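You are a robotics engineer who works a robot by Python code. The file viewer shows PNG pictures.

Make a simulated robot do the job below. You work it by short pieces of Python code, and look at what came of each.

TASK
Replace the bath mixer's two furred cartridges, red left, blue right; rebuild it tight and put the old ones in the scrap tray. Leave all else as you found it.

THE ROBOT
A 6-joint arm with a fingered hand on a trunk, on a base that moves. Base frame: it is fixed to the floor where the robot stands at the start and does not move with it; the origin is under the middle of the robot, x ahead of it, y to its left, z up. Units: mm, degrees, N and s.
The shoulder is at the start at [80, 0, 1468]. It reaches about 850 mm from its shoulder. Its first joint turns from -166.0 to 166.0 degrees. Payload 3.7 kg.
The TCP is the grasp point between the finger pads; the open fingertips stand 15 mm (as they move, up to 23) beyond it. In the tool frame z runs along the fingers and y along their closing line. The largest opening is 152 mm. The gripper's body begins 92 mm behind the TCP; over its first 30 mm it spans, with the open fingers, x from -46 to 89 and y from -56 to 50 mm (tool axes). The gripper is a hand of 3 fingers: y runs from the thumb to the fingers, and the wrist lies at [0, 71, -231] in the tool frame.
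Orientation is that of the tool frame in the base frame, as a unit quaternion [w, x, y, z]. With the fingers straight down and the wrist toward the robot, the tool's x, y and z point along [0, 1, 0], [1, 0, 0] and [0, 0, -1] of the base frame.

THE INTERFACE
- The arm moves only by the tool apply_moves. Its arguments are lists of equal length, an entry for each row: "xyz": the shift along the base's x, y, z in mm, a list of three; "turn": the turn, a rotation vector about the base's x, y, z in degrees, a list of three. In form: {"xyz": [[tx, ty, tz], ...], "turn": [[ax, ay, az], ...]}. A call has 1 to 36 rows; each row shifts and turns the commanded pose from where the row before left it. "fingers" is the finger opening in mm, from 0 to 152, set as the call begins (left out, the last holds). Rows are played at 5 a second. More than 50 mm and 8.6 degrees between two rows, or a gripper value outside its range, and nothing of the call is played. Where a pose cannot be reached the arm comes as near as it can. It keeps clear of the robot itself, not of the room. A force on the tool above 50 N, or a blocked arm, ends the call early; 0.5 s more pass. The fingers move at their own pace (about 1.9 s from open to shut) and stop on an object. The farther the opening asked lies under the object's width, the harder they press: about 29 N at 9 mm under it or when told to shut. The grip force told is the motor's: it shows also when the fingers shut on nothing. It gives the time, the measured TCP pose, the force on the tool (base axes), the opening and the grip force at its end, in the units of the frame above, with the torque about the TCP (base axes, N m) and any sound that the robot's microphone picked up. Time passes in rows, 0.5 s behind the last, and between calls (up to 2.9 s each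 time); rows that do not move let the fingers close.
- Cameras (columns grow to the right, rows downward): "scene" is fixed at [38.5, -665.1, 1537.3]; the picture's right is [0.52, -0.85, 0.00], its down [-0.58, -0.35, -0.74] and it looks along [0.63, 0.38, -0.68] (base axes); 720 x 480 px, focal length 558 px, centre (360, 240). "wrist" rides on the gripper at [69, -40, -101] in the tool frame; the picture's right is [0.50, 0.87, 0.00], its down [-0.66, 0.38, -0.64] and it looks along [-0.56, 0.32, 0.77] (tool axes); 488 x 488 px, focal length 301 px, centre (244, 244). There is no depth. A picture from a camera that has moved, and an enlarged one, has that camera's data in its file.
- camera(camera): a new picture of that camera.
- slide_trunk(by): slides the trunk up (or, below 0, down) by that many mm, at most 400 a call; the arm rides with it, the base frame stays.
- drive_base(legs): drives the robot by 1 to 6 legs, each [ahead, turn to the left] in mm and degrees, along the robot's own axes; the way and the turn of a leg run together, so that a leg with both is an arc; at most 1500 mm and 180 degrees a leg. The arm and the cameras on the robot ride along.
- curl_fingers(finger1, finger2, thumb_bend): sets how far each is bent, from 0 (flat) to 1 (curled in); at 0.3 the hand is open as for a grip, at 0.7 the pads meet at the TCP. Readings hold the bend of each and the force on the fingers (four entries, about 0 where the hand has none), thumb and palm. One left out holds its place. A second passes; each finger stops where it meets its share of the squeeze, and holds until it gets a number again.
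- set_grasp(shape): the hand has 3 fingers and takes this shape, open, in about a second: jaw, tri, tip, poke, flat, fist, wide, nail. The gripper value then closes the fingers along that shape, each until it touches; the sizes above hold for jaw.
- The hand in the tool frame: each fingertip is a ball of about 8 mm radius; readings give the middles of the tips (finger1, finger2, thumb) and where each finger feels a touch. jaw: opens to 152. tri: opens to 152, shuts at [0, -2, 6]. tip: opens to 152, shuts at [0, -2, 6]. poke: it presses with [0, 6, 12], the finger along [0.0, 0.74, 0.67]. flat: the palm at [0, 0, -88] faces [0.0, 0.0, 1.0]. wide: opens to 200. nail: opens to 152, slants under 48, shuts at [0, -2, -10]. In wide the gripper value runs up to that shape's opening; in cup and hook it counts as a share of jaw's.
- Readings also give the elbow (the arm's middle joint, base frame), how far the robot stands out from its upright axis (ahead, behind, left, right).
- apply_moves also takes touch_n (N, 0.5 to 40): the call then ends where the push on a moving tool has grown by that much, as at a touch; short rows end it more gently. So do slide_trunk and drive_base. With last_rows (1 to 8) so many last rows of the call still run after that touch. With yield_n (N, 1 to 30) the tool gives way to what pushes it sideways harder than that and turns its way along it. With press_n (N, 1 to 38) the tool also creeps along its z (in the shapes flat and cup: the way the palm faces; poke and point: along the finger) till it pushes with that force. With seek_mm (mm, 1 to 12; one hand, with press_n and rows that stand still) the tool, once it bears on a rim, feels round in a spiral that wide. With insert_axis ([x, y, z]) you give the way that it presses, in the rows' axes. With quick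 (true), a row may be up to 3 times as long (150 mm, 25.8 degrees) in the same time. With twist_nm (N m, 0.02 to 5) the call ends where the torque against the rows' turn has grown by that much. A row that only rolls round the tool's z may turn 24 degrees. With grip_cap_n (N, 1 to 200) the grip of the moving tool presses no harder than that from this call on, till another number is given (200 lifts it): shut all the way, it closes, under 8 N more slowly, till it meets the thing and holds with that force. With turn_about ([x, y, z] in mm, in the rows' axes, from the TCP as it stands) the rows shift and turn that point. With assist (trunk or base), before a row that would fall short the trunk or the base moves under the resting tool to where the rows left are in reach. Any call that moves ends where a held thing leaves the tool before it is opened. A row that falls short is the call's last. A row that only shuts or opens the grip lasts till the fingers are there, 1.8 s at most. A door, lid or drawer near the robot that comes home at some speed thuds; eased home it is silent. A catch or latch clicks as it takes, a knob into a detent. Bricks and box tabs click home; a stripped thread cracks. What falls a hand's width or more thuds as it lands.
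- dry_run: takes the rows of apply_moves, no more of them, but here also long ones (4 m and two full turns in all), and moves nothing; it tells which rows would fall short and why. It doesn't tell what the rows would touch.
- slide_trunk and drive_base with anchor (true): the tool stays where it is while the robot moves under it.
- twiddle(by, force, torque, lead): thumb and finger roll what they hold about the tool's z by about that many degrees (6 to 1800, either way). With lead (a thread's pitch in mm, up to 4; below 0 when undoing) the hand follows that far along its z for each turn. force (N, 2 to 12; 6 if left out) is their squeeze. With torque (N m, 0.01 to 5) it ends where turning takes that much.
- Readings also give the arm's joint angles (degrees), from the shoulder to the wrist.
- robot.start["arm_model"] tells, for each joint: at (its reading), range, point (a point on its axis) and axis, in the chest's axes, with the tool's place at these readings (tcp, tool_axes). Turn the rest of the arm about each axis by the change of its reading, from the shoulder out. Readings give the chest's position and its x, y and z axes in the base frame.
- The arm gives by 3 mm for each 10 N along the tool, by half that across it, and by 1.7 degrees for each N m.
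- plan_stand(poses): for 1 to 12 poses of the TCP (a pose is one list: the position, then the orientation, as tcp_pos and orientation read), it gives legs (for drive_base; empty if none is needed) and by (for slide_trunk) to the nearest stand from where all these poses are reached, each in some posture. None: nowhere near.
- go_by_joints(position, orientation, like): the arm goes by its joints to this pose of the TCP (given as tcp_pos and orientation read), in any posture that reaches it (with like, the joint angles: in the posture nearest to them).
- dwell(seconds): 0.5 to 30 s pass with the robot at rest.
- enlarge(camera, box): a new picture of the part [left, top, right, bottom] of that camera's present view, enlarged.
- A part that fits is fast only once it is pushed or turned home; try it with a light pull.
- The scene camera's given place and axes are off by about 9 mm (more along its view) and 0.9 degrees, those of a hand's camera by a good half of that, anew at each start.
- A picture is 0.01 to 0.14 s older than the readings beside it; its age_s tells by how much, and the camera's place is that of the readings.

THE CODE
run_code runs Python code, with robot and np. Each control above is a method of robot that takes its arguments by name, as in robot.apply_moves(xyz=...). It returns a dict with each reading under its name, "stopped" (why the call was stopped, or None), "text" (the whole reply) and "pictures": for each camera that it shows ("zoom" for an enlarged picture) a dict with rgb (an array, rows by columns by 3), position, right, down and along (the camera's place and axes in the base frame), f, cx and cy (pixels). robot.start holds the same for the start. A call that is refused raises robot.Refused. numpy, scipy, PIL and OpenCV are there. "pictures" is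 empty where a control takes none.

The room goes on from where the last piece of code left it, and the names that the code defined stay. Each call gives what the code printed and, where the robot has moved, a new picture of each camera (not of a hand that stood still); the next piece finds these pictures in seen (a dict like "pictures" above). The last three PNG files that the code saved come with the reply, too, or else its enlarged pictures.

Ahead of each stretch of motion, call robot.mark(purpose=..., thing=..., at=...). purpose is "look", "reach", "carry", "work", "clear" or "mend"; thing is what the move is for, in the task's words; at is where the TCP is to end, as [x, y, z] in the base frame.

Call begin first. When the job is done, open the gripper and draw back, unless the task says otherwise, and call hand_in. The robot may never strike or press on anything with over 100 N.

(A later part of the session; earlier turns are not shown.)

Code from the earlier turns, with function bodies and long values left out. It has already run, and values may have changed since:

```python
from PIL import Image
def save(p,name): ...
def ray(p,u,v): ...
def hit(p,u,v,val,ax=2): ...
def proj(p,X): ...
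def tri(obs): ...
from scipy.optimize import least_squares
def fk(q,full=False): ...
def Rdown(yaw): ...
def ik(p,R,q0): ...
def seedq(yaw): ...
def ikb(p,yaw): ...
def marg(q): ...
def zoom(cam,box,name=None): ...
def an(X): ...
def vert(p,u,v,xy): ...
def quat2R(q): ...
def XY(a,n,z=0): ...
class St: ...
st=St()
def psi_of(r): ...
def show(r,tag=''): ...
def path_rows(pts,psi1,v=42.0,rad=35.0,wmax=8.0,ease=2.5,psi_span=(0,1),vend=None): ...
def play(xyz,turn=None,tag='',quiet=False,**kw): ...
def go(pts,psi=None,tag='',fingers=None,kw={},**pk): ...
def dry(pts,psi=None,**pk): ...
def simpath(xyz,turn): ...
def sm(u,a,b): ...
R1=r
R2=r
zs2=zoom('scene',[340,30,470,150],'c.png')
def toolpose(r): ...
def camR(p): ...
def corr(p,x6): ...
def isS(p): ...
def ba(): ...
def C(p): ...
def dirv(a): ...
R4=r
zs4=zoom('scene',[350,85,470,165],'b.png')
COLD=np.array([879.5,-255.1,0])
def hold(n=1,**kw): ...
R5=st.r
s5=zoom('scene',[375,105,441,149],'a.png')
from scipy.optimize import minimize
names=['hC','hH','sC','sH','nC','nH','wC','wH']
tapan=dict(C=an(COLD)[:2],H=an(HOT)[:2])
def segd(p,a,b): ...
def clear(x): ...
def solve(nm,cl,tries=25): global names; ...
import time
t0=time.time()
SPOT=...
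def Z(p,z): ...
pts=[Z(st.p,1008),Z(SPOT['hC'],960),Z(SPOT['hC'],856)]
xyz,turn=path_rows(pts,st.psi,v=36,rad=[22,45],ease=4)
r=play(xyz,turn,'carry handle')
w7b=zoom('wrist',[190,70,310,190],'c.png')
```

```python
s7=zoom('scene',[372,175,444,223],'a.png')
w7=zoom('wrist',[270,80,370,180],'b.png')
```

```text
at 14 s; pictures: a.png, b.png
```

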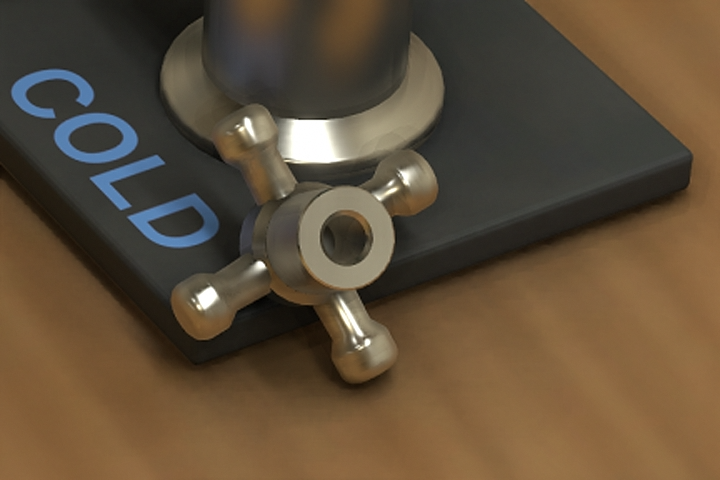

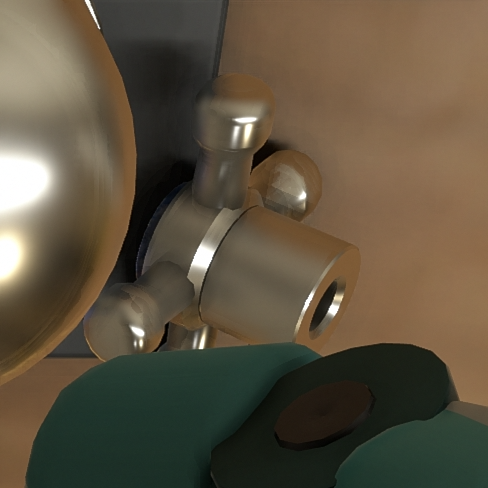

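```python
cs,cw=C(s7),C(w7)
K={}
for k,(a,b) in dict(bore=((347,238),(328,303)),top=((246,136),(124,322)),right=((407,183),(236,114)),low=((364,351),(287,186))).items():
    K[k],e=tri([(cs,*a),(cw,*b)]);print(k,K[k],an(K[k]),e)
cen=(K['top']+K['low'])/2; print('cen',cen,an(cen),np.linalg.norm(K['top']-K['low']),np.linalg.norm(K['right']-cen))
ax=K['bore']-cen;print(ax,np.linalg.norm(ax),'elev',np.degrees(np.arcsin(ax[2]/np.linalg.norm(ax))),'az',np.degrees(np.arctan2(ax[1],ax[0])))
K['left']=2*cen-K['right'];print(K['left'],proj(cs,K['left']))
nrm=np.cross(K['top']-K['low'],K['right']-cen);print(nrm/np.linalg.norm(nrm))
print('spindle top',tri([(C(w7b),246,297),(C(s5),333,345)]), vert(C(w7b),246,297,COLD))
s8=zoom('scene',[375,115,441,159],'a.png')
```

```text
bore [ 811.38 -300.49  866.61] [840.69 204.6  866.61] [array([-1.4, -0.3]), array([ 1.3, -1.3])]
top [ 825.37 -270.18  869.48] [835.34 237.55 869.48] [array([-1.8, -0.5]), array([ 1.6, -1.7])]
right [ 843.03 -297.4   857.92] [865.21 224.86 857.92] [array([-1.6, -0.3]), array([ 1.6, -1.7])]
low [ 818.8  -303.19  834.46] [848.36 206.51 834.46] [array([-0.3, -0. ]), array([ 0.2, -0.2])]
cen [ 822.08 -286.69  851.97] [841.85 222.03 851.97] 48.57464069013927 24.271838521009446
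[-10.71 -13.8   14.64] 22.79279023217458 elev 39.95846476364032 az -127.8036390662449
[ 801.14 -275.97  846.02] [202.06 304.97]
[ 0.49  0.59 -0.65]
spindle top (array([ 876.58, -254.42,  955.25]), [array([ 5.6, -6.2]), array([-5.2, -2.1])]) [ 879.58 -254.92  964.2 ]
at 14 s; pictures: a.png
```

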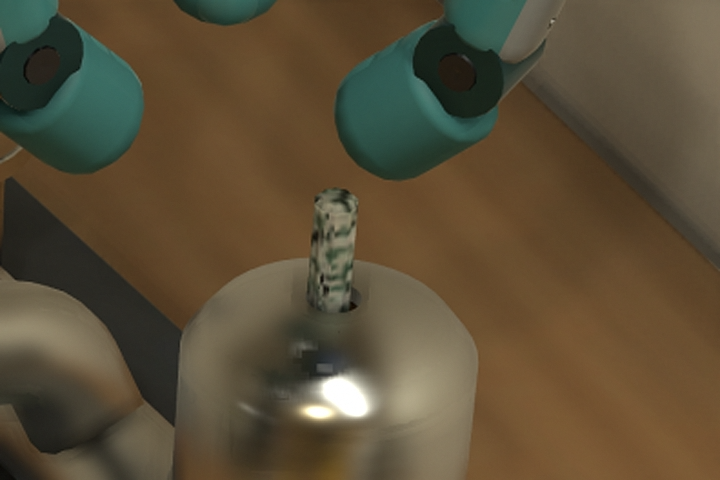

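```python
KH=dict(K); KH['cen']=cen
SPOT['nC']=SPOT.pop('hC'); SPOT['wC']=XY(785,140)
robot.mark(purpose='reach',thing='cold tap shroud',at=Z(COLD,918).round(1).tolist())
r=go([Z(COLD,975),Z(COLD,918)],tag='to shroud',fingers=76,v=22,rad=15)
R8=r
s=zoom('scene',[350,105,470,185],'a.png')
```

```text
to shroud t 15.4 stop None | tcp [881.2, -255.1, 920.2] cmd [ 879.5 -255.1  918. ] psi -148.2 tilt [-0.1   0.06] | F [-0.2, 0.4, 0.3] M [0.03, -0.02, -0.01] | w 75.4 g 0.0
     finger forces: [0.0, 0.0, 0.0, 0.1, 0.0, 0.0]
     fingertips: [[39.8, 23.6, 6.0], [-39.8, 23.1, 5.7], [0.8, -45.5, 5.5]]
     joints allow a turn about the tool's z of: [50.0, -20.0]
at 15 s; pictures: scene, wrist, a.png
```

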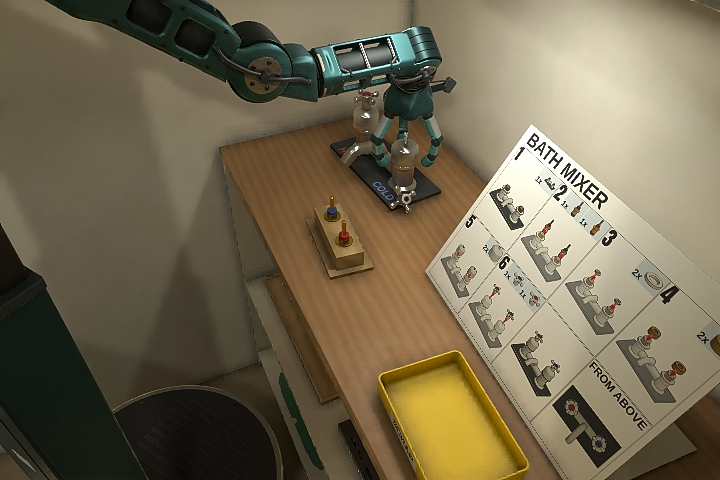

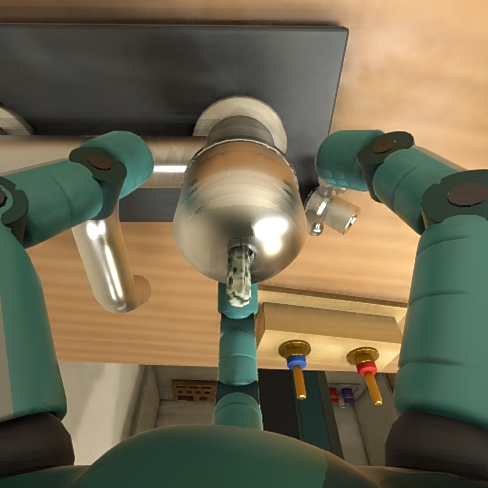

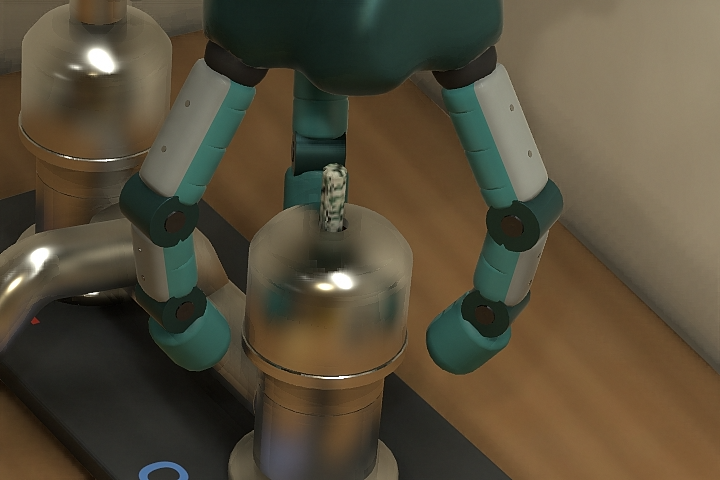

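```python
r=hold(1,fingers=0,grip_cap_n=12,tag='grip shroud')
R9=r
P,R=toolpose(r)
def circ(r):
    T=np.array(r['fingertips'])[:,:2];A=2*(T[1:]-T[0]);b=(T[1:]**2).sum(1)-(T[0]**2).sum();c=np.linalg.solve(A,b)
    P,R=toolpose(r);return c,np.linalg.norm(T[0]-c),P+R@np.r_[c,np.mean(np.array(r['fingertips'])[:,2])]
print(circ(r))
robot.mark(purpose='work',thing='cold tap shroud',at=Z(COLD,930).round(1).tolist())
r=play([[0,0,3],[0,0,4],[0,0,5]],tag='light pull',touch_n=10)
print(circ(r))
s=zoom('scene',[350,105,470,185],'a.png')
```

```text
grip shroud t 17.1 stop None | tcp [881.2, -255.3, 919.8] cmd [ 879.5 -255.1  918. ] psi -148.2 tilt [-0.1   0.06] | F [-0.6, 0.6, 0.5] M [-0.01, 0.03, 0.01] | w 48.8 g 11.9
     mean force: [0.15, -0.23, 0.28]
     finger forces: [11.2, 9.9, 0.1, 0.1, 9.4, 0.1]
     fingertips: [[28.6, 16.1, 6.2], [-28.1, 15.7, 6.1], [0.0, -31.4, 6.0]]
     touch: [[24.1, 14.8, 5.2], [-21.8, 13.8, 5.1], [0.7, -24.9, 6.3]]
     joints allow a turn about the tool's z of: [50.0, -20.0]
(array([0.36, 0.75]), np.float64(32.14718795374946), array([ 880.74, -255.99,  913.7 ]))
light pull t 18.2 stop None | tcp [879.3, -255.5, 930.3] cmd [ 879.5 -255.1  930. ] psi -148.2 tilt [-0.1   0.06] | F [-0.7, -0.3, 0.3] M [0.01, 0.02, -0.02] | w 48.8 g 12.4
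     finger forces: [11.2, 10.2, 0.0, 0.1, 9.9, 0.0]
     fingertips: [[28.6, 16.1, 6.2], [-28.1, 15.7, 6.1], [0.0, -31.4, 6.0]]
     touch: [[24.0, 14.4, 5.8], [-22.0, 14.3, 6.0], [2.0, -25.4, 6.1]]
     joints allow a turn about the tool's z of: [50.0, -20.0]
     heard: pop
(array([0.36, 0.75]), np.float64(32.14718795374946), array([ 878.84, -256.19,  924.2 ]))
at 18 s; pictures: scene, wrist, a.png
```

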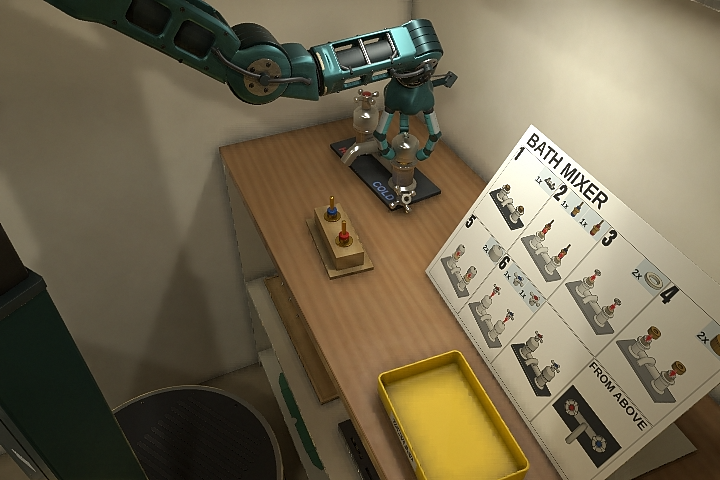

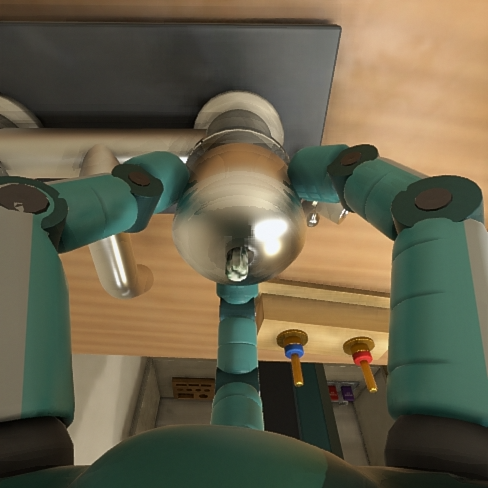

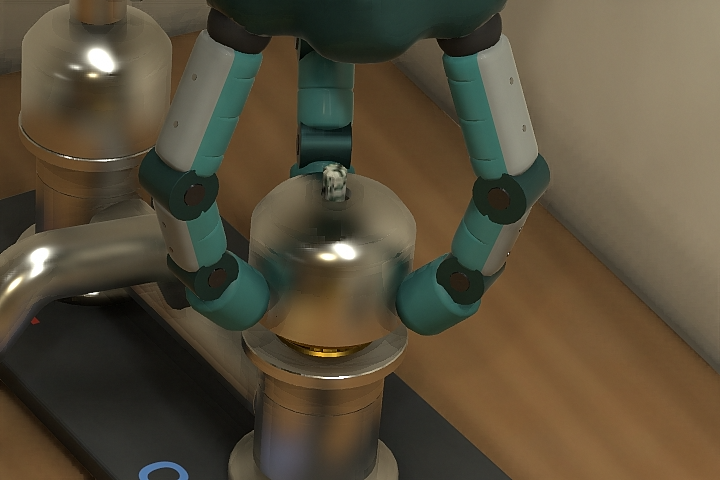

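```python
GR={}; GR['sC']=dict(tcp=R9['tcp_pos'],tips=R9['fingertips'])
robot.mark(purpose='carry',thing='cold tap shroud',at=Z(SPOT['sC'],852).round(1).tolist())
pts=[Z(st.p,1018),Z(SPOT['sC'],985),Z(SPOT['sC'],861)]
xyz,turn=path_rows(pts,st.psi,v=34,rad=[24,40],ease=3)
print((st.p+np.cumsum(xyz,0)).round())
r=play(xyz,turn,'carry shroud')
if not r['stopped']:
    r=play([[0,0,-3]]*5,tag='touch down',touch_n=3)
s=zoom('scene',[250,120,370,200],'a.png')
```

```text
[[ 880. -255.  938.]
 [ 880. -255.  960.]
 [ 880. -255.  991.]
 [ 871. -238. 1011.]
 [ 857. -210. 1009.]
 [ 843. -183. 1004.]
 [ 829. -155.  999.]
 [ 815. -128.  991.]
 [ 802. -102.  978.]
 [ 794.  -86.  953.]
 [ 793.  -85.  922.]
 [ 793.  -85.  891.]
 [ 793.  -85.  869.]
 [ 793.  -85.  861.]]
carry shroud t 21.5 stop None | tcp [790.3, -84.0, 861.4] cmd [793.05 -85.   861.  ] psi -148.2 tilt [-0.1   0.06] | F [-0.9, 0.2, -0.9] M [0.0, 0.03, 0.02] | w 48.0 g 11.7
     finger forces: [11.7, 9.7, 0.0, 0.0, 9.8, 0.0]
     fingertips: [[28.1, 16.3, 6.0], [-28.1, 15.7, 6.1], [-0.4, -29.8, 4.7]]
     touch: [[23.5, 13.9, 6.3], [-23.0, 11.9, 6.3], [2.0, -24.3, 5.4]]
     joints allow a turn about the tool's z of: [30.0, -70.0]
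touch down t 23.0 stop None | tcp [793.2, -83.3, 849.2] cmd [793.05 -85.   846.  ] psi -148.2 tilt [ 0. -0.] | F [-0.1, 0.0, 1.1] M [-0.05, -0.01, -0.03] | w 47.9 g 11.7
     finger forces: [12.4, 9.4, 0.0, 0.0, 8.8, 0.0]
     fingertips: [[28.1, 16.3, 6.0], [-28.1, 15.7, 6.1], [-0.4, -29.8, 4.7]]
     touch: [[23.8, 13.8, 5.9], [-23.3, 12.1, 6.2], [0.9, -23.9, 5.1]]
     joints allow a turn about the tool's z of: [30.0, -80.0]
at 23 s; pictures: scene, wrist, a.png
```

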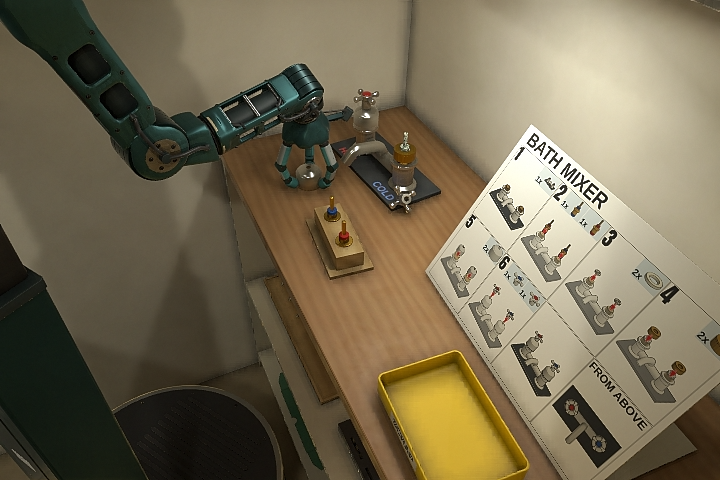

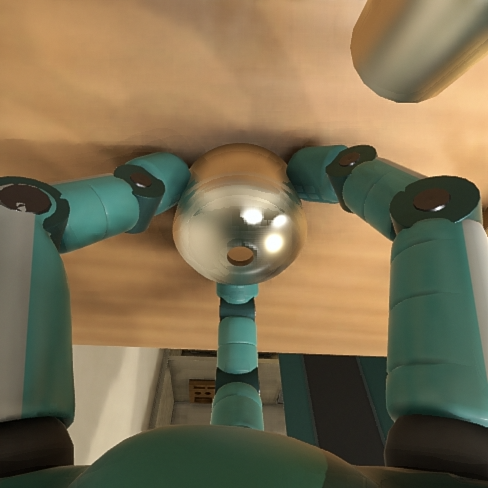

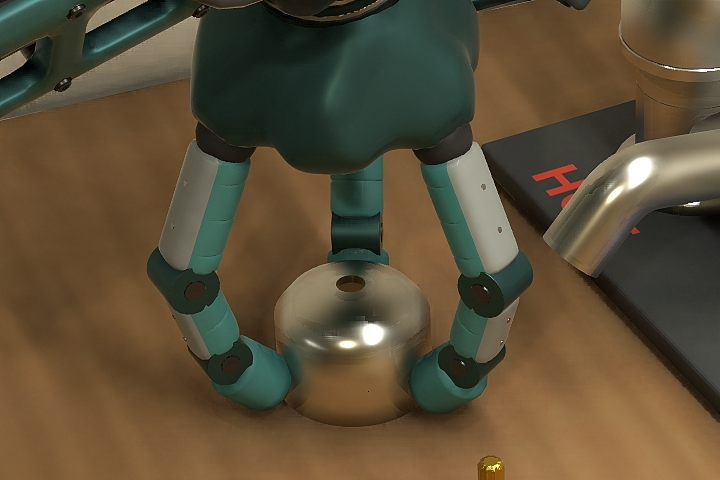

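```python
cs=C(s);c,rr,cc=circ(st.r);print(cc)
def circle_pts(c,r,z,n=60): return np.array([[c[0]+r*np.cos(t),c[1]+r*np.sin(t),z] for t in np.linspace(0,2*np.pi,n)])
for z in (824,826,828,830):
    q=np.array([proj(cs,p) for p in circle_pts(cc,25,z)]);print(z,q[:,1].max(),q[:,0].min(),q[:,0].max())
print(vert(cs,350,284,cc))
sn=zoom('scene',[366,122,444,174],'a.png')
sh=zoom('scene',[330,80,402,128],'b.png')
```

```text
[791.82 -84.34 843.6 ]
824 429.7861666477951 287.21002231372233 430.8397721534009
826 425.1685754425726 286.87150269039006 430.66921064354494
828 420.5400543194094 286.5321928569538 430.49825219068316
830 415.9005644253668 286.1920900432863 430.3268954075098
[791.1  -83.4  867.25]
at 23 s; pictures: a.png, b.png
```

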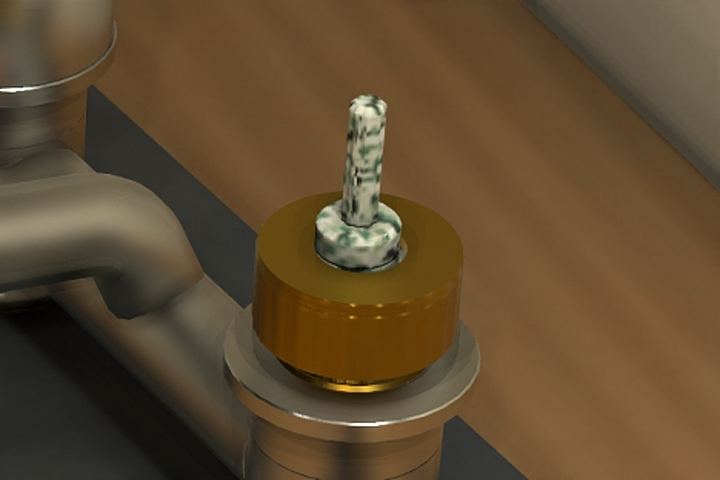

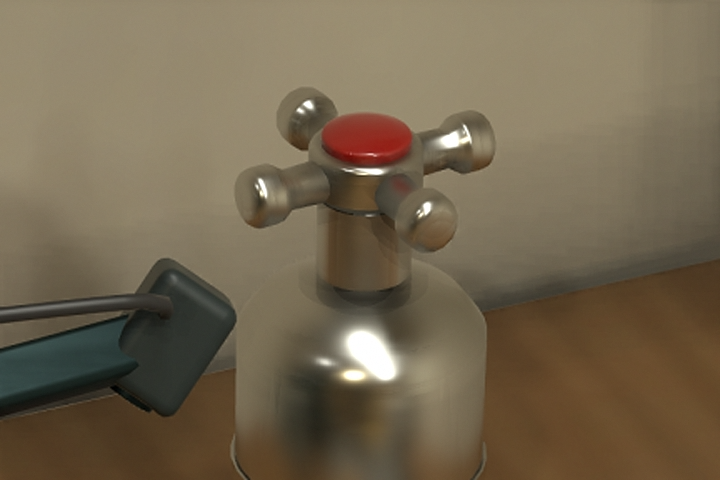

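```python
PARK={}; PARK['sC']=dict(tcp=np.array(st.r['tcp_pos']),c=cc.copy())
csn=C(sn)
print('nut top',vert(csn,361,246,COLD),'spindle top',vert(csn,368,104,COLD),'collar top',vert(csn,360,222,COLD))
for rr in (20,21,22):
  for z in (900,905,910,922):
    q=np.array([proj(csn,p) for p in circle_pts(COLD,rr,z)]);print(rr,z,q[:,0].min().round(),q[:,0].max().round(),q[:,1].min().round(),q[:,1].max().round())
HOT=hit(C(sh),367,137,973.7);print(HOT); HOT=Z(HOT,0)
def release_go(pts,psi,fingers,tag='',**pk):
    xyz,turn=path_rows(pts,psi,**pk)
    return play(np.vstack([np.zeros(3),xyz]),np.vstack([np.zeros(3),turn]),tag,fingers=fingers)
tg=HOT-11.5*dirv(16.8)+[0,0,975]
robot.mark(purpose='clear',thing='cold tap shroud',at=Z(st.p,900).round(1).tolist())
r=hold(1,fingers=72,tag='release',quiet=True)
robot.mark(purpose='reach',thing='hot tap handle',at=tg.round(1).tolist())
r=go([Z(st.p,1012),Z(tg,1012),tg],psi=-163.2,tag='to hot handle',v=36,rad=[45,24],ease=3,psi_span=(0.2,0.85))
R10=r
s10=zoom('scene',[325,65,415,125],'a.png')
w10=zoom('wrist',[120,90,360,330],'b.png')
```

```text
nut top [ 879.59 -255.29  926.22] spindle top [ 879.14 -254.36  960.92] collar top [ 879.31 -254.72  932.15]
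20 900 258.0 444.0 296.0 403.0
20 905 260.0 446.0 277.0 384.0
20 910 261.0 448.0 258.0 364.0
20 922 264.0 453.0 211.0 316.0
21 900 254.0 449.0 294.0 406.0
21 905 255.0 451.0 274.0 386.0
21 910 256.0 453.0 255.0 367.0
21 922 260.0 458.0 208.0 319.0
22 900 249.0 454.0 291.0 409.0
22 905 250.0 456.0 272.0 389.0
22 910 252.0 458.0 252.0 369.0
22 922 255.0 462.0 205.0 322.0
[ 949.35 -123.18  973.7 ]
to hot handle t 27.1 stop None | tcp [937.5, -124.6, 978.6] cmd [ 938.34 -126.51  975.  ] psi -162.9 tilt [ 0. -0.] | F [0.3, -0.4, -1.0] M [-0.01, 0.03, -0.02] | w 71.8 g 0.1
     finger forces: [0.0, 0.1, 0.1, 0.1, 0.0, 0.0]
     fingertips: [[37.8, 21.9, 6.0], [-37.9, 22.5, 5.7], [-0.6, -43.5, 6.5]]
     joints allow a turn about the tool's z of: [20.0, -60.0]
at 27 s; pictures: scene, wrist, a.png, b.png
```

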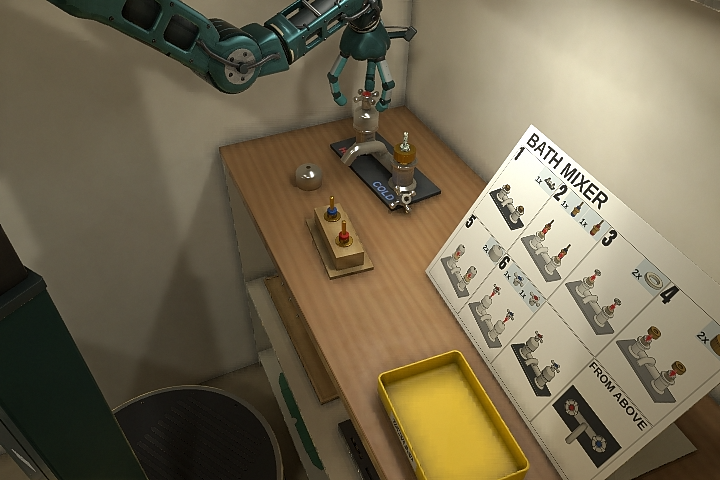

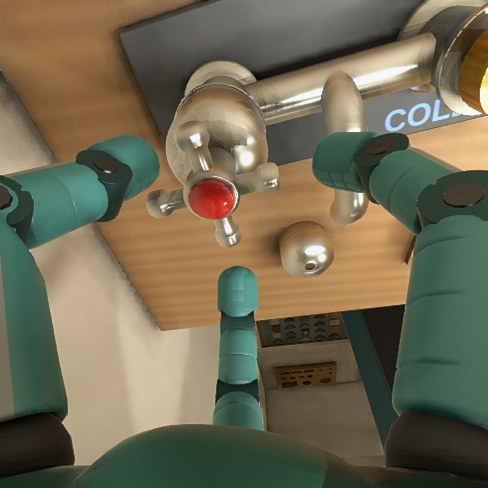

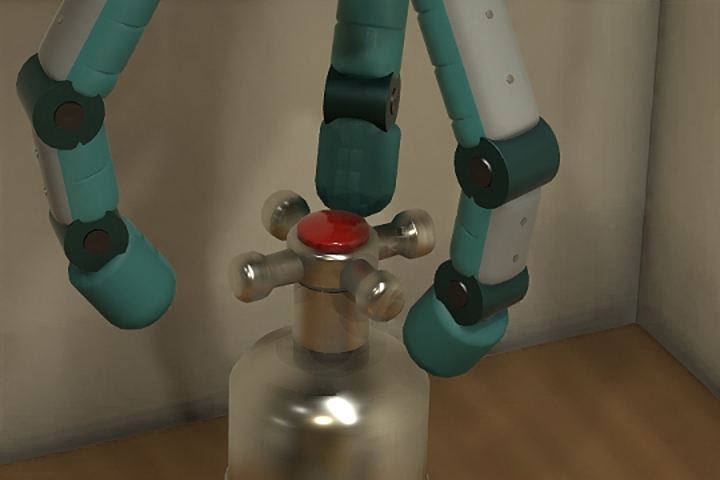

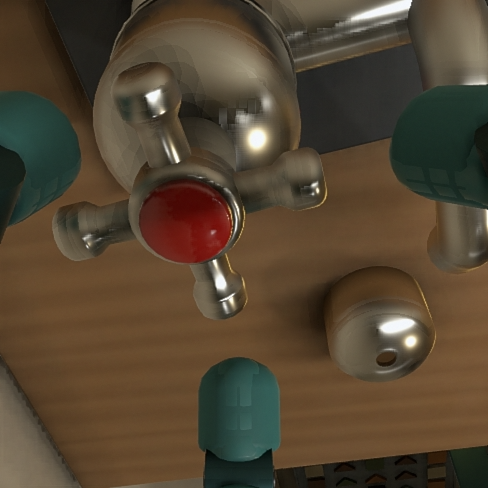

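```python
cs,cw=C(s10),C(w10)
K={}
for k,(a,b) in dict(cap=((333,230),(185,223)),bL=((285,213),(78,232)),bR=((379,295),(299,178)),bF=((411,234),(147,96)),bN=((252,277),(220,292))).items():
    K[k],e=tri([(cs,*a),(cw,*b)]);print(k,K[k],e)
cen=np.mean([K[k] for k in ('bL','bR','bF','bN')],0);print(cen)
P,R=toolpose(R10)
print({k:R.T@(v-P) for k,v in K.items()})
dv=(2.6,1.4)
for t,uv in zip(R10['fingertips'],[(438,343),(138,295),(355,182)]):
    t=np.array(t);e=t[:2]/np.linalg.norm(t[:2]);print(proj(cs,P+R@(t+np.r_[e*dv[0],dv[1]])),uv)
print(robot.camera(camera='scene')['text'])
```

```text
cap [ 950.45 -122.9   972.63] [array([1.8, 1.3]), array([-1.3,  2.5])]
bL [ 962.37 -100.85  965.73] [array([1.3, 1.2]), array([-1. ,  1.8])]
bR [ 939.05 -144.19  965.74] [array([2.8, 1.5]), array([-1.8,  3.5])]
bF [ 971.63 -134.27  965.46] [array([2.5, 1.3]), array([-1.6,  3.6])]
bN [ 929.08 -111.58  965.57] [array([1.2, 1.1]), array([-0.9,  1.5])]
[ 950.53 -122.72  965.63]
{'cap': array([  2.18, -12.88,   5.97]), 'bL': array([-15.4 , -30.75,  12.87]), 'bR': array([19.18,  4.27, 12.86]), 'bF': array([ 19.27, -29.78,  13.14]), 'bN': array([-14.92,   4.23,  13.03])}
[444.92 324.71] (438, 343)
[137.68 279.5 ] (138, 295)
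[355.53 177.77] (355, 182)
taken
at 27 s; pictures: none, as the robot has not moved
```

```python
import cv2
def tipsworld(r,dv=(2.6,1.4)):
    P,R=toolpose(r);o=[]
    for t in r['fingertips']:
        t=np.array(t);e=t[:2]/np.linalg.norm(t[:2]);o.append(P+R@(t+np.r_[e*dv[0],dv[1]]))
    return np.array(o)
def overlay(p,spheres=(),curves=(),name='a.png',scale=1):
    q=C(p);im=np.ascontiguousarray(p['rgb'].copy())
    if scale!=1: im=cv2.resize(im,None,fx=scale,fy=scale,interpolation=cv2.INTER_CUBIC)
    for X,rr in spheres:
        u=proj(q,X);d=(np.array(X)-q['position'])@q['along']
        cv2.circle(im,tuple((u*scale*16).astype(int)),int(rr*q['f']/d*scale*16),(255,255,0),1,cv2.LINE_AA,4)
    for cv_ in curves:
        u=np.array([proj(q,X) for X in cv_]);cv2.polylines(im,[(u*scale*16).astype(np.int32)],False,(0,255,0),1,cv2.LINE_AA,4)
    Image.fromarray(im).save(name)
overlay(s10,[(x,10.6) for x in tipsworld(R10)],name='a.png')
overlay(zs4,[(x,10.6) for x in tipsworld(R4)],name='b.png')
overlay(zs2,[(x,10.6) for x in tipsworld(R2)],name='c.png')
print(R10['text'])
q=np.array(R10['joint angles']);p,Rr=fk(q);A=np.array(R10['chest axes']);print(A.T@p+R10['chest position'])
for rr_ in (R1,R2,R4,R5,R8,R9):
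    q=np.array(rr_['joint angles']);p,Rr=fk(q);A=np.array(rr_['chest axes']);print(A.T@p+rr_['chest position']-rr_['tcp_pos'])
```

```text
t: 27.1
tcp_pos: [937.5, -124.6, 978.6]
orientation: [0.0, 0.804, -0.594, 0.0]
wrist_force: [0.3, -0.4, -1.0]
moment: [-0.01, 0.03, -0.02]
gripper_width: 71.8
grip_force: 0.1
shape: tip
bend: [0.51, 0.51, 0.51]
finger forces: [0.0, 0.1, 0.1, 0.1, 0.0, 0.0]
fingertips: [[37.8, 21.9, 6.0], [-37.9, 22.5, 5.7], [-0.6, -43.5, 6.5]]
joint angles: [16.7, 40.4, 0.0, 66.6, 21.8, -73.2, 146.4]
elbow: [620.6, -71.4, 1162.4]
joints allow a turn about the tool's z of: [20.0, -60.0]
trunk travel left (down, up): [-763.0, 77.0]
robot x, y, heading: [300.9, -0.5, -0.1]
stands out: [717.0, 268.0, 304.0, 304.0]
chest position: [302.7, 0.4, 1402.6]
chest axes: [[1.0, 0.0001, 0.0002], [-0.0001, 1.0, -0.0001], [-0.0002, 0.0001, 1.0]]
[ 937.75 -125.38  978.12]
[-0.76  0.29 -0.38]
[ 0.68 -0.49 -0.98]
[0.78 0.22 0.73]
[-0.78  0.47  0.3 ]
[-0.48  1.39 -0.1 ]
[-0.88  1.73 -0.42]
at 27 s; pictures: a.png, b.png, c.png
```

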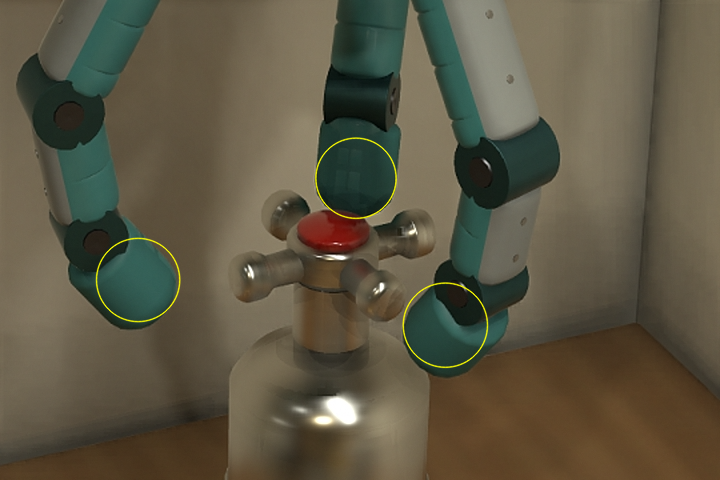

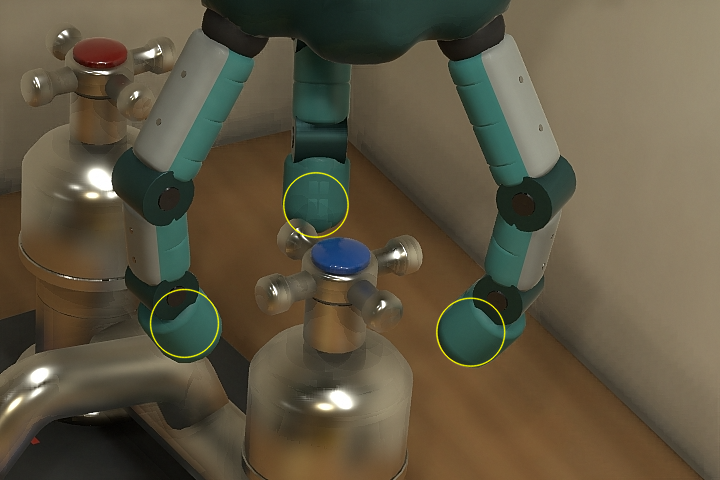

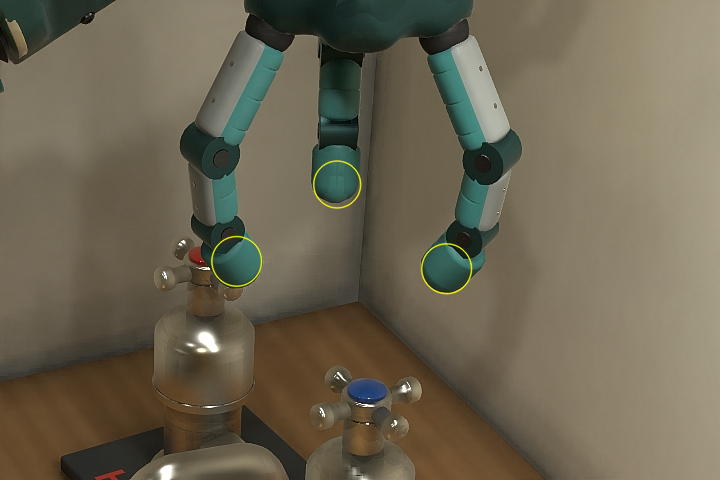

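```python
def shifted(p,d):
    q=C(p);q['position']=q['position']+d;return q
obs=dict(cap=((333,230),(185,223)),bL=((285,213),(78,232)),bR=((379,295),(299,178)),bF=((411,234),(147,96)),bN=((252,277),(220,292)))
loc=dict(cap=np.array([0,0,6.75]),bL=24.6*dirv(62),bR=24.6*dirv(242),bF=24.6*dirv(-28),bN=24.6*dirv(152))
TW=tipsworld(R10)
def f(x):
    d,c=x[:3],x[3:];res=[]
    for k,(a,b) in obs.items():
        res+=list((proj(cs,c+loc[k])-a)/2.5)+list((proj(shifted(w10,d),c+loc[k])-b)/2.5)
    res+=list((proj(cs,TW[0]+d)-[443.5,334])/3)+list((proj(cs,TW[1]+d)-[134,287.5])/3)
    res+=list((d-(st.p+[0,0,1.5]-R10['tcp_pos'])*0.6)/1.2);res.append((c[2]-967)/0.5)
    return res
s_=least_squares(f,np.r_[0,0,0,cen]);print(s_.x,np.round(s_.fun,1))
d=s_.x[:3];P,R=toolpose(R10);print('in tool',R.T@(s_.x[3:]-P-d),'true tcp',P+d,'cmd',st.p)
```

```text
[  -1.71    0.47   -0.62  949.33 -123.28  966.54] [ 0.3  0.5 -0.4  0.6  0.3  0.6  0.1  0.6  1.2  0.6  0.8  0.6  1.3 -0.4 -1.5 -0.4 -0.5  0.1  0.   1.5 -1.2 -1.6 -0.5 -1.2 -1.8  1.3  0.5 -0.9]
in tool [  3.17 -13.19  11.44] true tcp [ 935.79 -124.13  977.98] cmd [ 938.34 -126.51  975.  ]
at 27 s; pictures: none, as the robot has not moved
```

```python
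HOT=np.array([949.35,-123.25,0])
dlt=R@np.array([3.0,-1.6,2.8]);print(dlt)
r=play([dlt*0.6,dlt*0.4],tag='settle')
r=hold(1,fingers=0,grip_cap_n=7,tag='grip handle')
R11=r
s11=zoom('scene',[325,65,415,125],'a.png')
w11=zoom('wrist',[120,90,360,330],'b.png')
```

```text
[ 2.41 -2.4  -2.8 ]
settle t 27.9 stop None | tcp [940.5, -128.8, 974.4] cmd [ 940.75 -128.91  972.2 ] psi -162.9 tilt [ 0.09 -0.07] | F [1.0, 0.6, -0.2] M [0.02, 0.0, 0.0] | w 71.8 g 0.0
     finger forces: [0.1, 0.0, 0.0, 0.0, 0.0, 0.0]
     fingertips: [[37.8, 21.9, 6.0], [-37.9, 22.5, 5.7], [-0.6, -43.5, 6.5]]
     joints allow a turn about the tool's z of: [20.0, -50.0]
grip handle t 29.7 stop None | tcp [940.3, -128.9, 974.3] cmd [ 940.75 -128.91  972.2 ] psi -162.9 tilt [ 0.09 -0.07] | F [-0.4, 0.0, 0.2] M [0.03, 0.03, -0.02] | w 42.1 g 6.9
     mean force: [-0.11, -0.03, 0.22]
     finger forces: [3.3, 4.4, 0.1, 0.0, 4.5, 0.0]
     fingertips: [[22.7, 13.7, 5.7], [-25.1, 14.9, 5.6], [0.8, -29.1, 6.1]]
     touch: [[19.0, 10.0, 5.6], [-21.0, 9.9, 5.1], [-0.7, -22.6, 6.4]]
     joints allow a turn about the tool's z of: [20.0, -50.0]
at 30 s; pictures: scene, wrist, a.png, b.png
```

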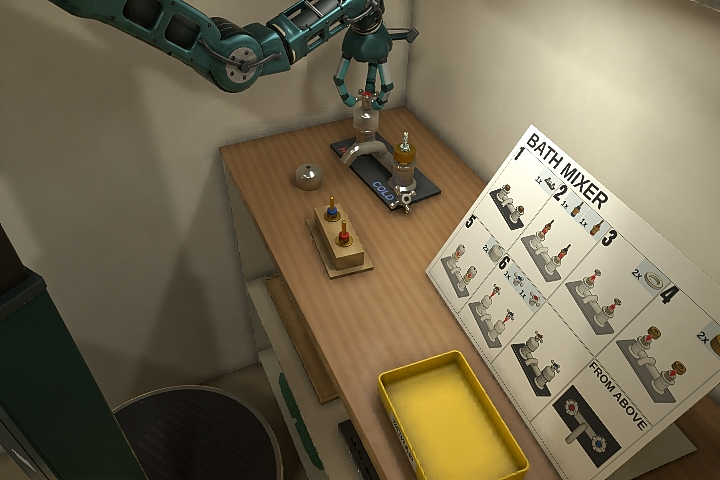

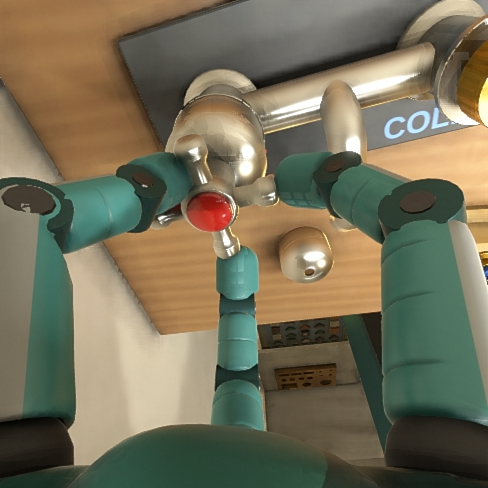

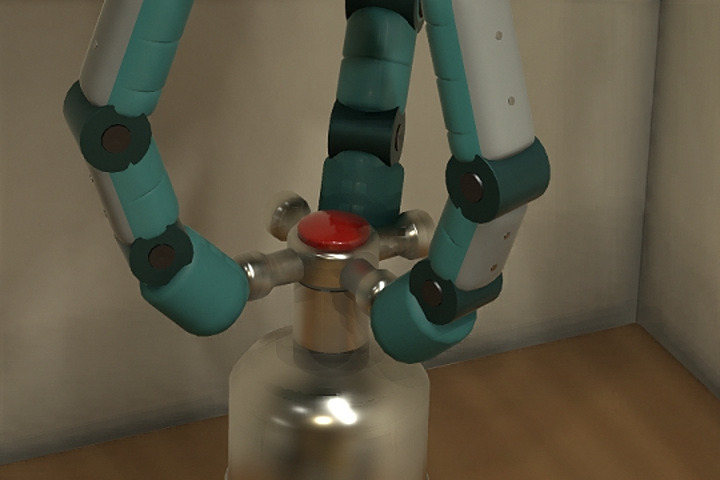

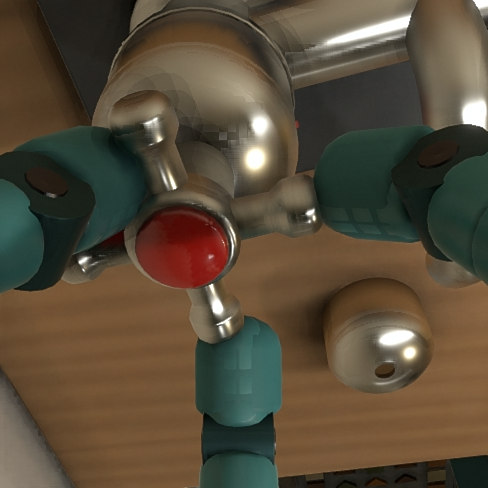

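```python
GR['hH']=dict(tcp=R11['tcp_pos'],tips=R11['fingertips'],cmd=st.p.copy())
robot.mark(purpose='work',thing='hot tap handle',at=Z(st.p,985).round(1).tolist())
r=play([[0,0,0],[0,0,2],[0,0,3],[0,0,3],[0,0,3]],tag='pull',fingers=0,grip_cap_n=10,touch_n=14)
s11=zoom('scene',[325,65,415,125],'a.png')
w11=zoom('wrist',[120,90,360,330],'b.png')
```

```text
pull t 31.2 stop None | tcp [938.8, -127.8, 986.4] cmd [ 940.75 -128.91  983.2 ] psi -162.9 tilt [ 0. -0.] | F [-1.5, 0.0, -0.7] M [0.01, 0.03, -0.02] | w 42.3 g 9.9
     finger forces: [7.0, 8.2, 0.0, 0.1, 8.8, 0.0]
     fingertips: [[23.0, 13.3, 5.0], [-24.3, 13.4, 5.6], [0.8, -29.1, 6.1]]
     touch: [[20.2, 9.4, 6.2], [-20.1, 9.8, 6.2], [-0.2, -22.9, 6.3]]
     joints allow a turn about the tool's z of: [20.0, -60.0]
at 31 s; pictures: scene, wrist, a.png, b.png
```

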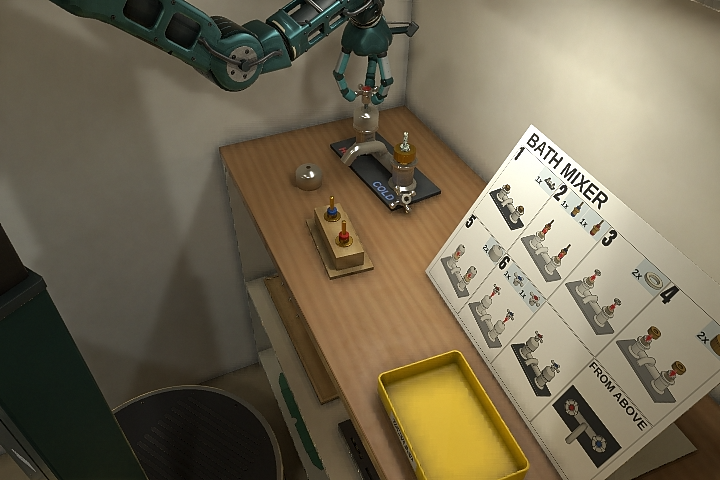

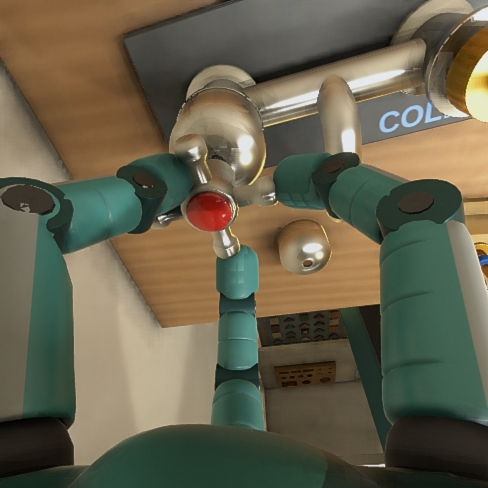

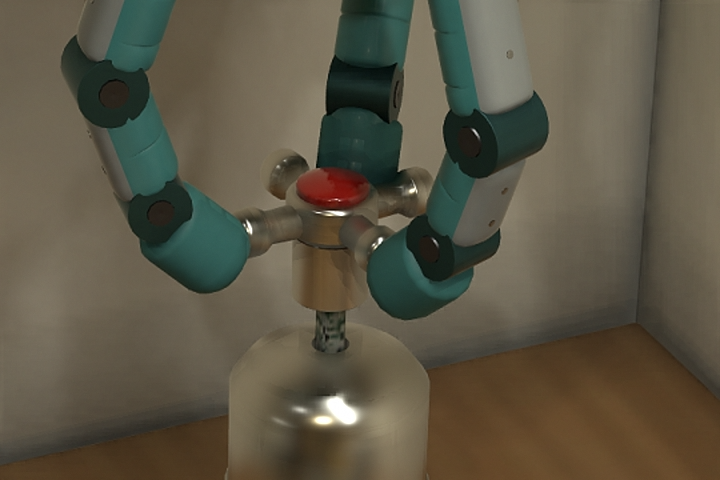

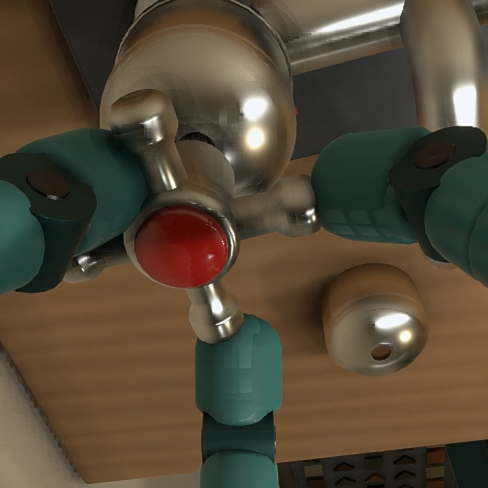

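```python
tg=SPOT['hH']-12*dirv(32)
robot.mark(purpose='carry',thing='hot tap handle',at=Z(tg,858).round(1).tolist())
pts=[Z(st.p,1022),Z(tg,985),Z(tg,864)]
xyz,turn=path_rows(pts,-148,v=34,rad=[18,40],ease=4,psi_span=(0.12,0.7))
print((st.p+np.cumsum(xyz,0)).round()[:5]); print(robot.dry_run(xyz=xyz.round(3).tolist(),turn=turn.round(3).tolist())['text'])
r=play(xyz,turn,'carry handle')
s=zoom('scene',[225,125,315,185],'a.png')
w=zoom('wrist',[120,90,360,330],'b.png')
```

```text
[[ 941. -129.  990.]
 [ 940. -129. 1008.]
 [ 919. -116. 1018.]
 [ 891. -100. 1013.]
 [ 863.  -83. 1008.]]
every row is in reach
fingertips at the last pose, as now bent (base frame): [[736.0, -33.0, 861.0], [710.0, 8.0, 860.0], [760.0, 9.0, 860.0]]
carry handle t 34.5 stop None | tcp [733.3, -5.6, 866.0] cmd [735.62  -7.62 864.  ] psi -148.3 tilt [-0.16 -0.04] | F [0.0, -0.1, -1.1] M [-0.02, -0.02, 0.03] | w 42.4 g 9.9
     finger forces: [7.0, 8.3, 0.1, 0.1, 9.3, 0.0]
     fingertips: [[23.0, 13.3, 5.0], [-24.4, 13.7, 5.1], [0.8, -29.1, 6.1]]
     touch: [[18.9, 9.8, 5.5], [-19.6, 9.9, 6.7], [0.2, -23.0, 6.2]]
     joints allow a turn about the tool's z of: [20.0, -70.0]
at 35 s; pictures: scene, wrist, a.png, b.png
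```

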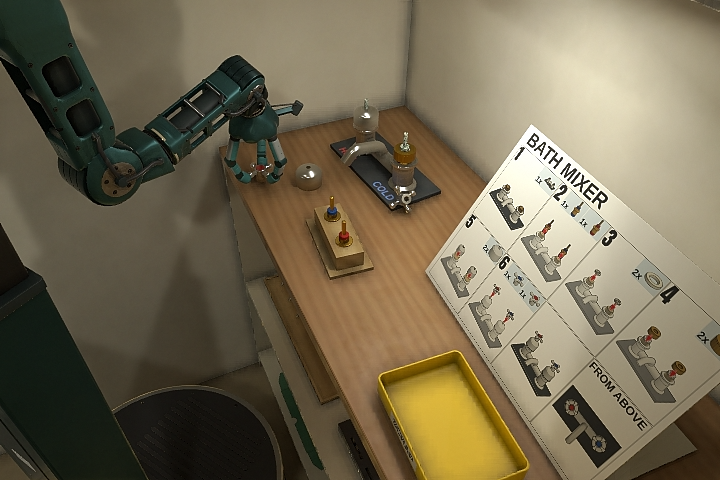

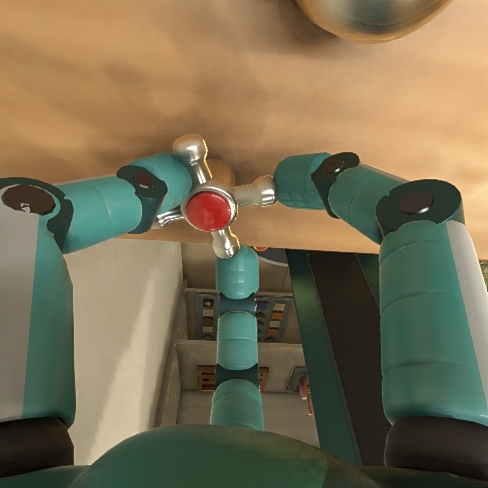

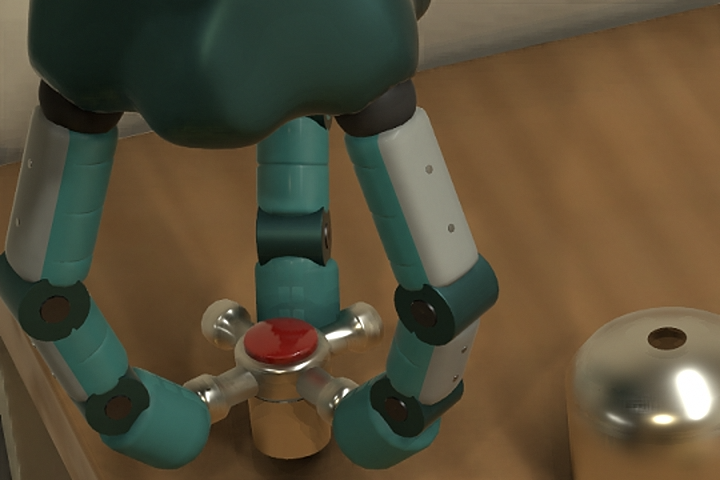

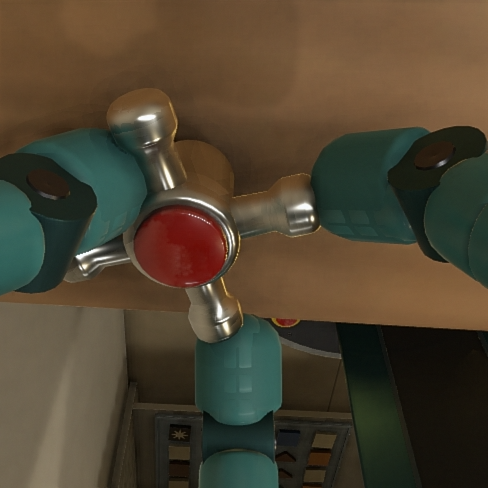

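```python
r=play([[0,0,-2]]*2+[[0,0,-1.2]]*7,tag='touch down',touch_n=2)
s=zoom('scene',[225,140,315,200],'a.png')
w=zoom('wrist',[120,90,360,330],'b.png')
```

```text
touch down t 36.3 stop stopped in row 7: the force on the tool changed by as much as was asked; the commanded pose now lies on the row's line, as far along as the tool got | tcp [734.3, -5.2, 859.6] cmd [734.3  -5.2 859.6] psi -148.3 tilt [ 0. -0.] | F [1.1, -0.4, 0.3] M [0.04, -0.04, 0.02] | w 42.3 g 9.9
     finger forces: [7.1, 8.2, 0.0, 0.1, 9.5, 0.0]
     fingertips: [[23.0, 13.3, 5.0], [-24.4, 13.7, 5.1], [0.8, -29.1, 6.1]]
     touch: [[18.7, 9.3, 5.8], [-20.3, 10.0, 6.4], [0.8, -23.1, 5.9]]
     joints allow a turn about the tool's z of: [20.0, -70.0]
     stopped in row 7: the force on the tool changed by as much as was asked; the commanded pose now lies on the row's line, as far along as the tool got
at 36 s; pictures: scene, wrist, a.png, b.png
```

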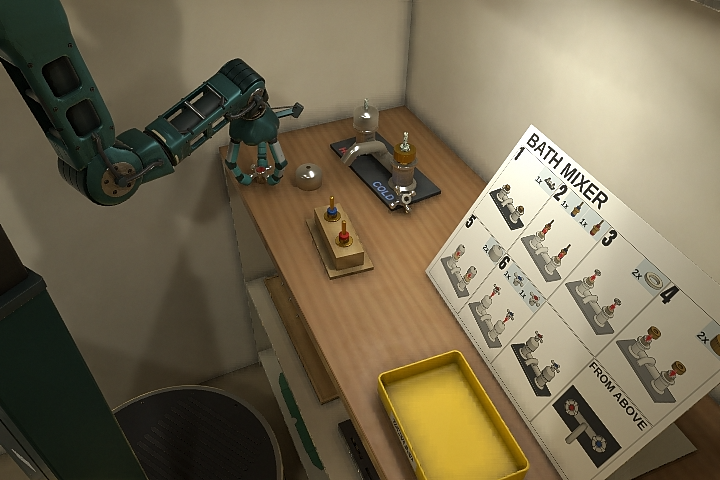

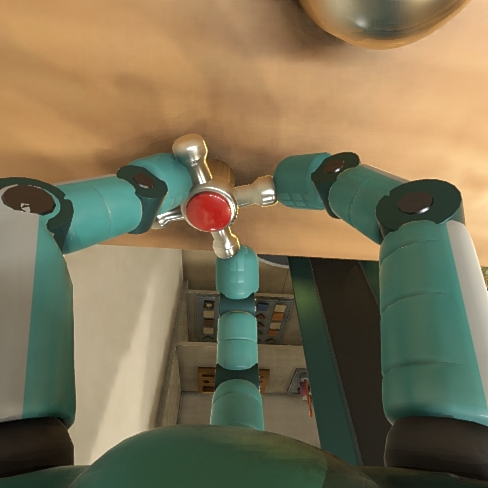

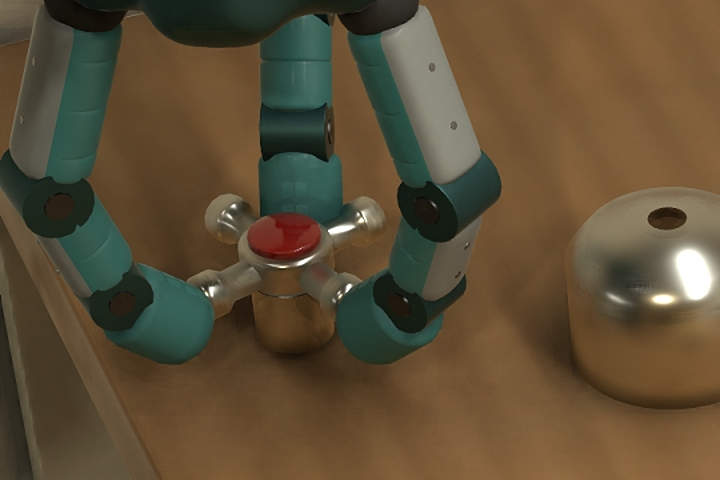

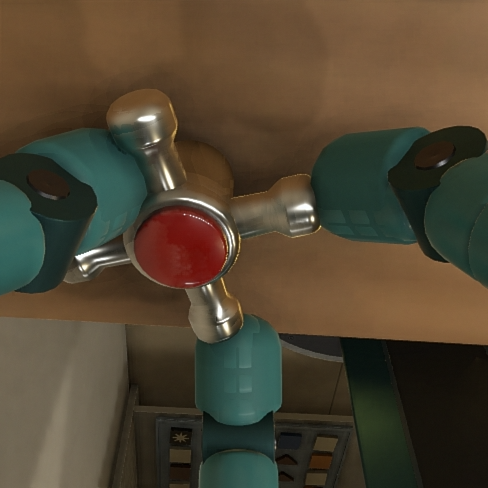

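```python
ZT=827.0
PARK['hH']=dict(tcp=np.array(st.r['tcp_pos']),psi=st.psi)
robot.mark(purpose='clear',thing='hot tap handle',at=Z(st.p,900).round(1).tolist())
r=hold(1,fingers=76,tag='release',quiet=True); print(r['gripper_width'],r['t'])
robot.mark(purpose='reach',thing='hot tap shroud',at=Z(HOT,919).round(1).tolist())
r=go([Z(st.p,960),Z(HOT,1015),Z(HOT,919)],psi=-148.2,tag='to hot shroud',v=36,rad=[45,32],ease=3)
s=zoom('scene',[225,140,315,200],'a.png')
s=zoom('scene',[325,80,415,140],'b.png')
```

```text
75.4 37.7
to hot shroud t 41.0 stop None | tcp [950.2, -125.2, 918.9] cmd [ 949.35 -123.25  919.  ] psi -148.3 tilt [-0.16 -0.04] | F [-0.4, -0.3, 0.5] M [0.03, 0.01, 0.01] | w 75.6 g 0.0
     finger forces: [0.0, 0.0, 0.0, 0.0, 0.1, 0.0]
     fingertips: [[39.9, 23.2, 6.3], [-39.4, 22.3, 6.3], [-0.3, -45.7, 5.9]]
     joints allow a turn about the tool's z of: [30.0, -10.0]
at 41 s; pictures: scene, wrist, a.png, b.png
```

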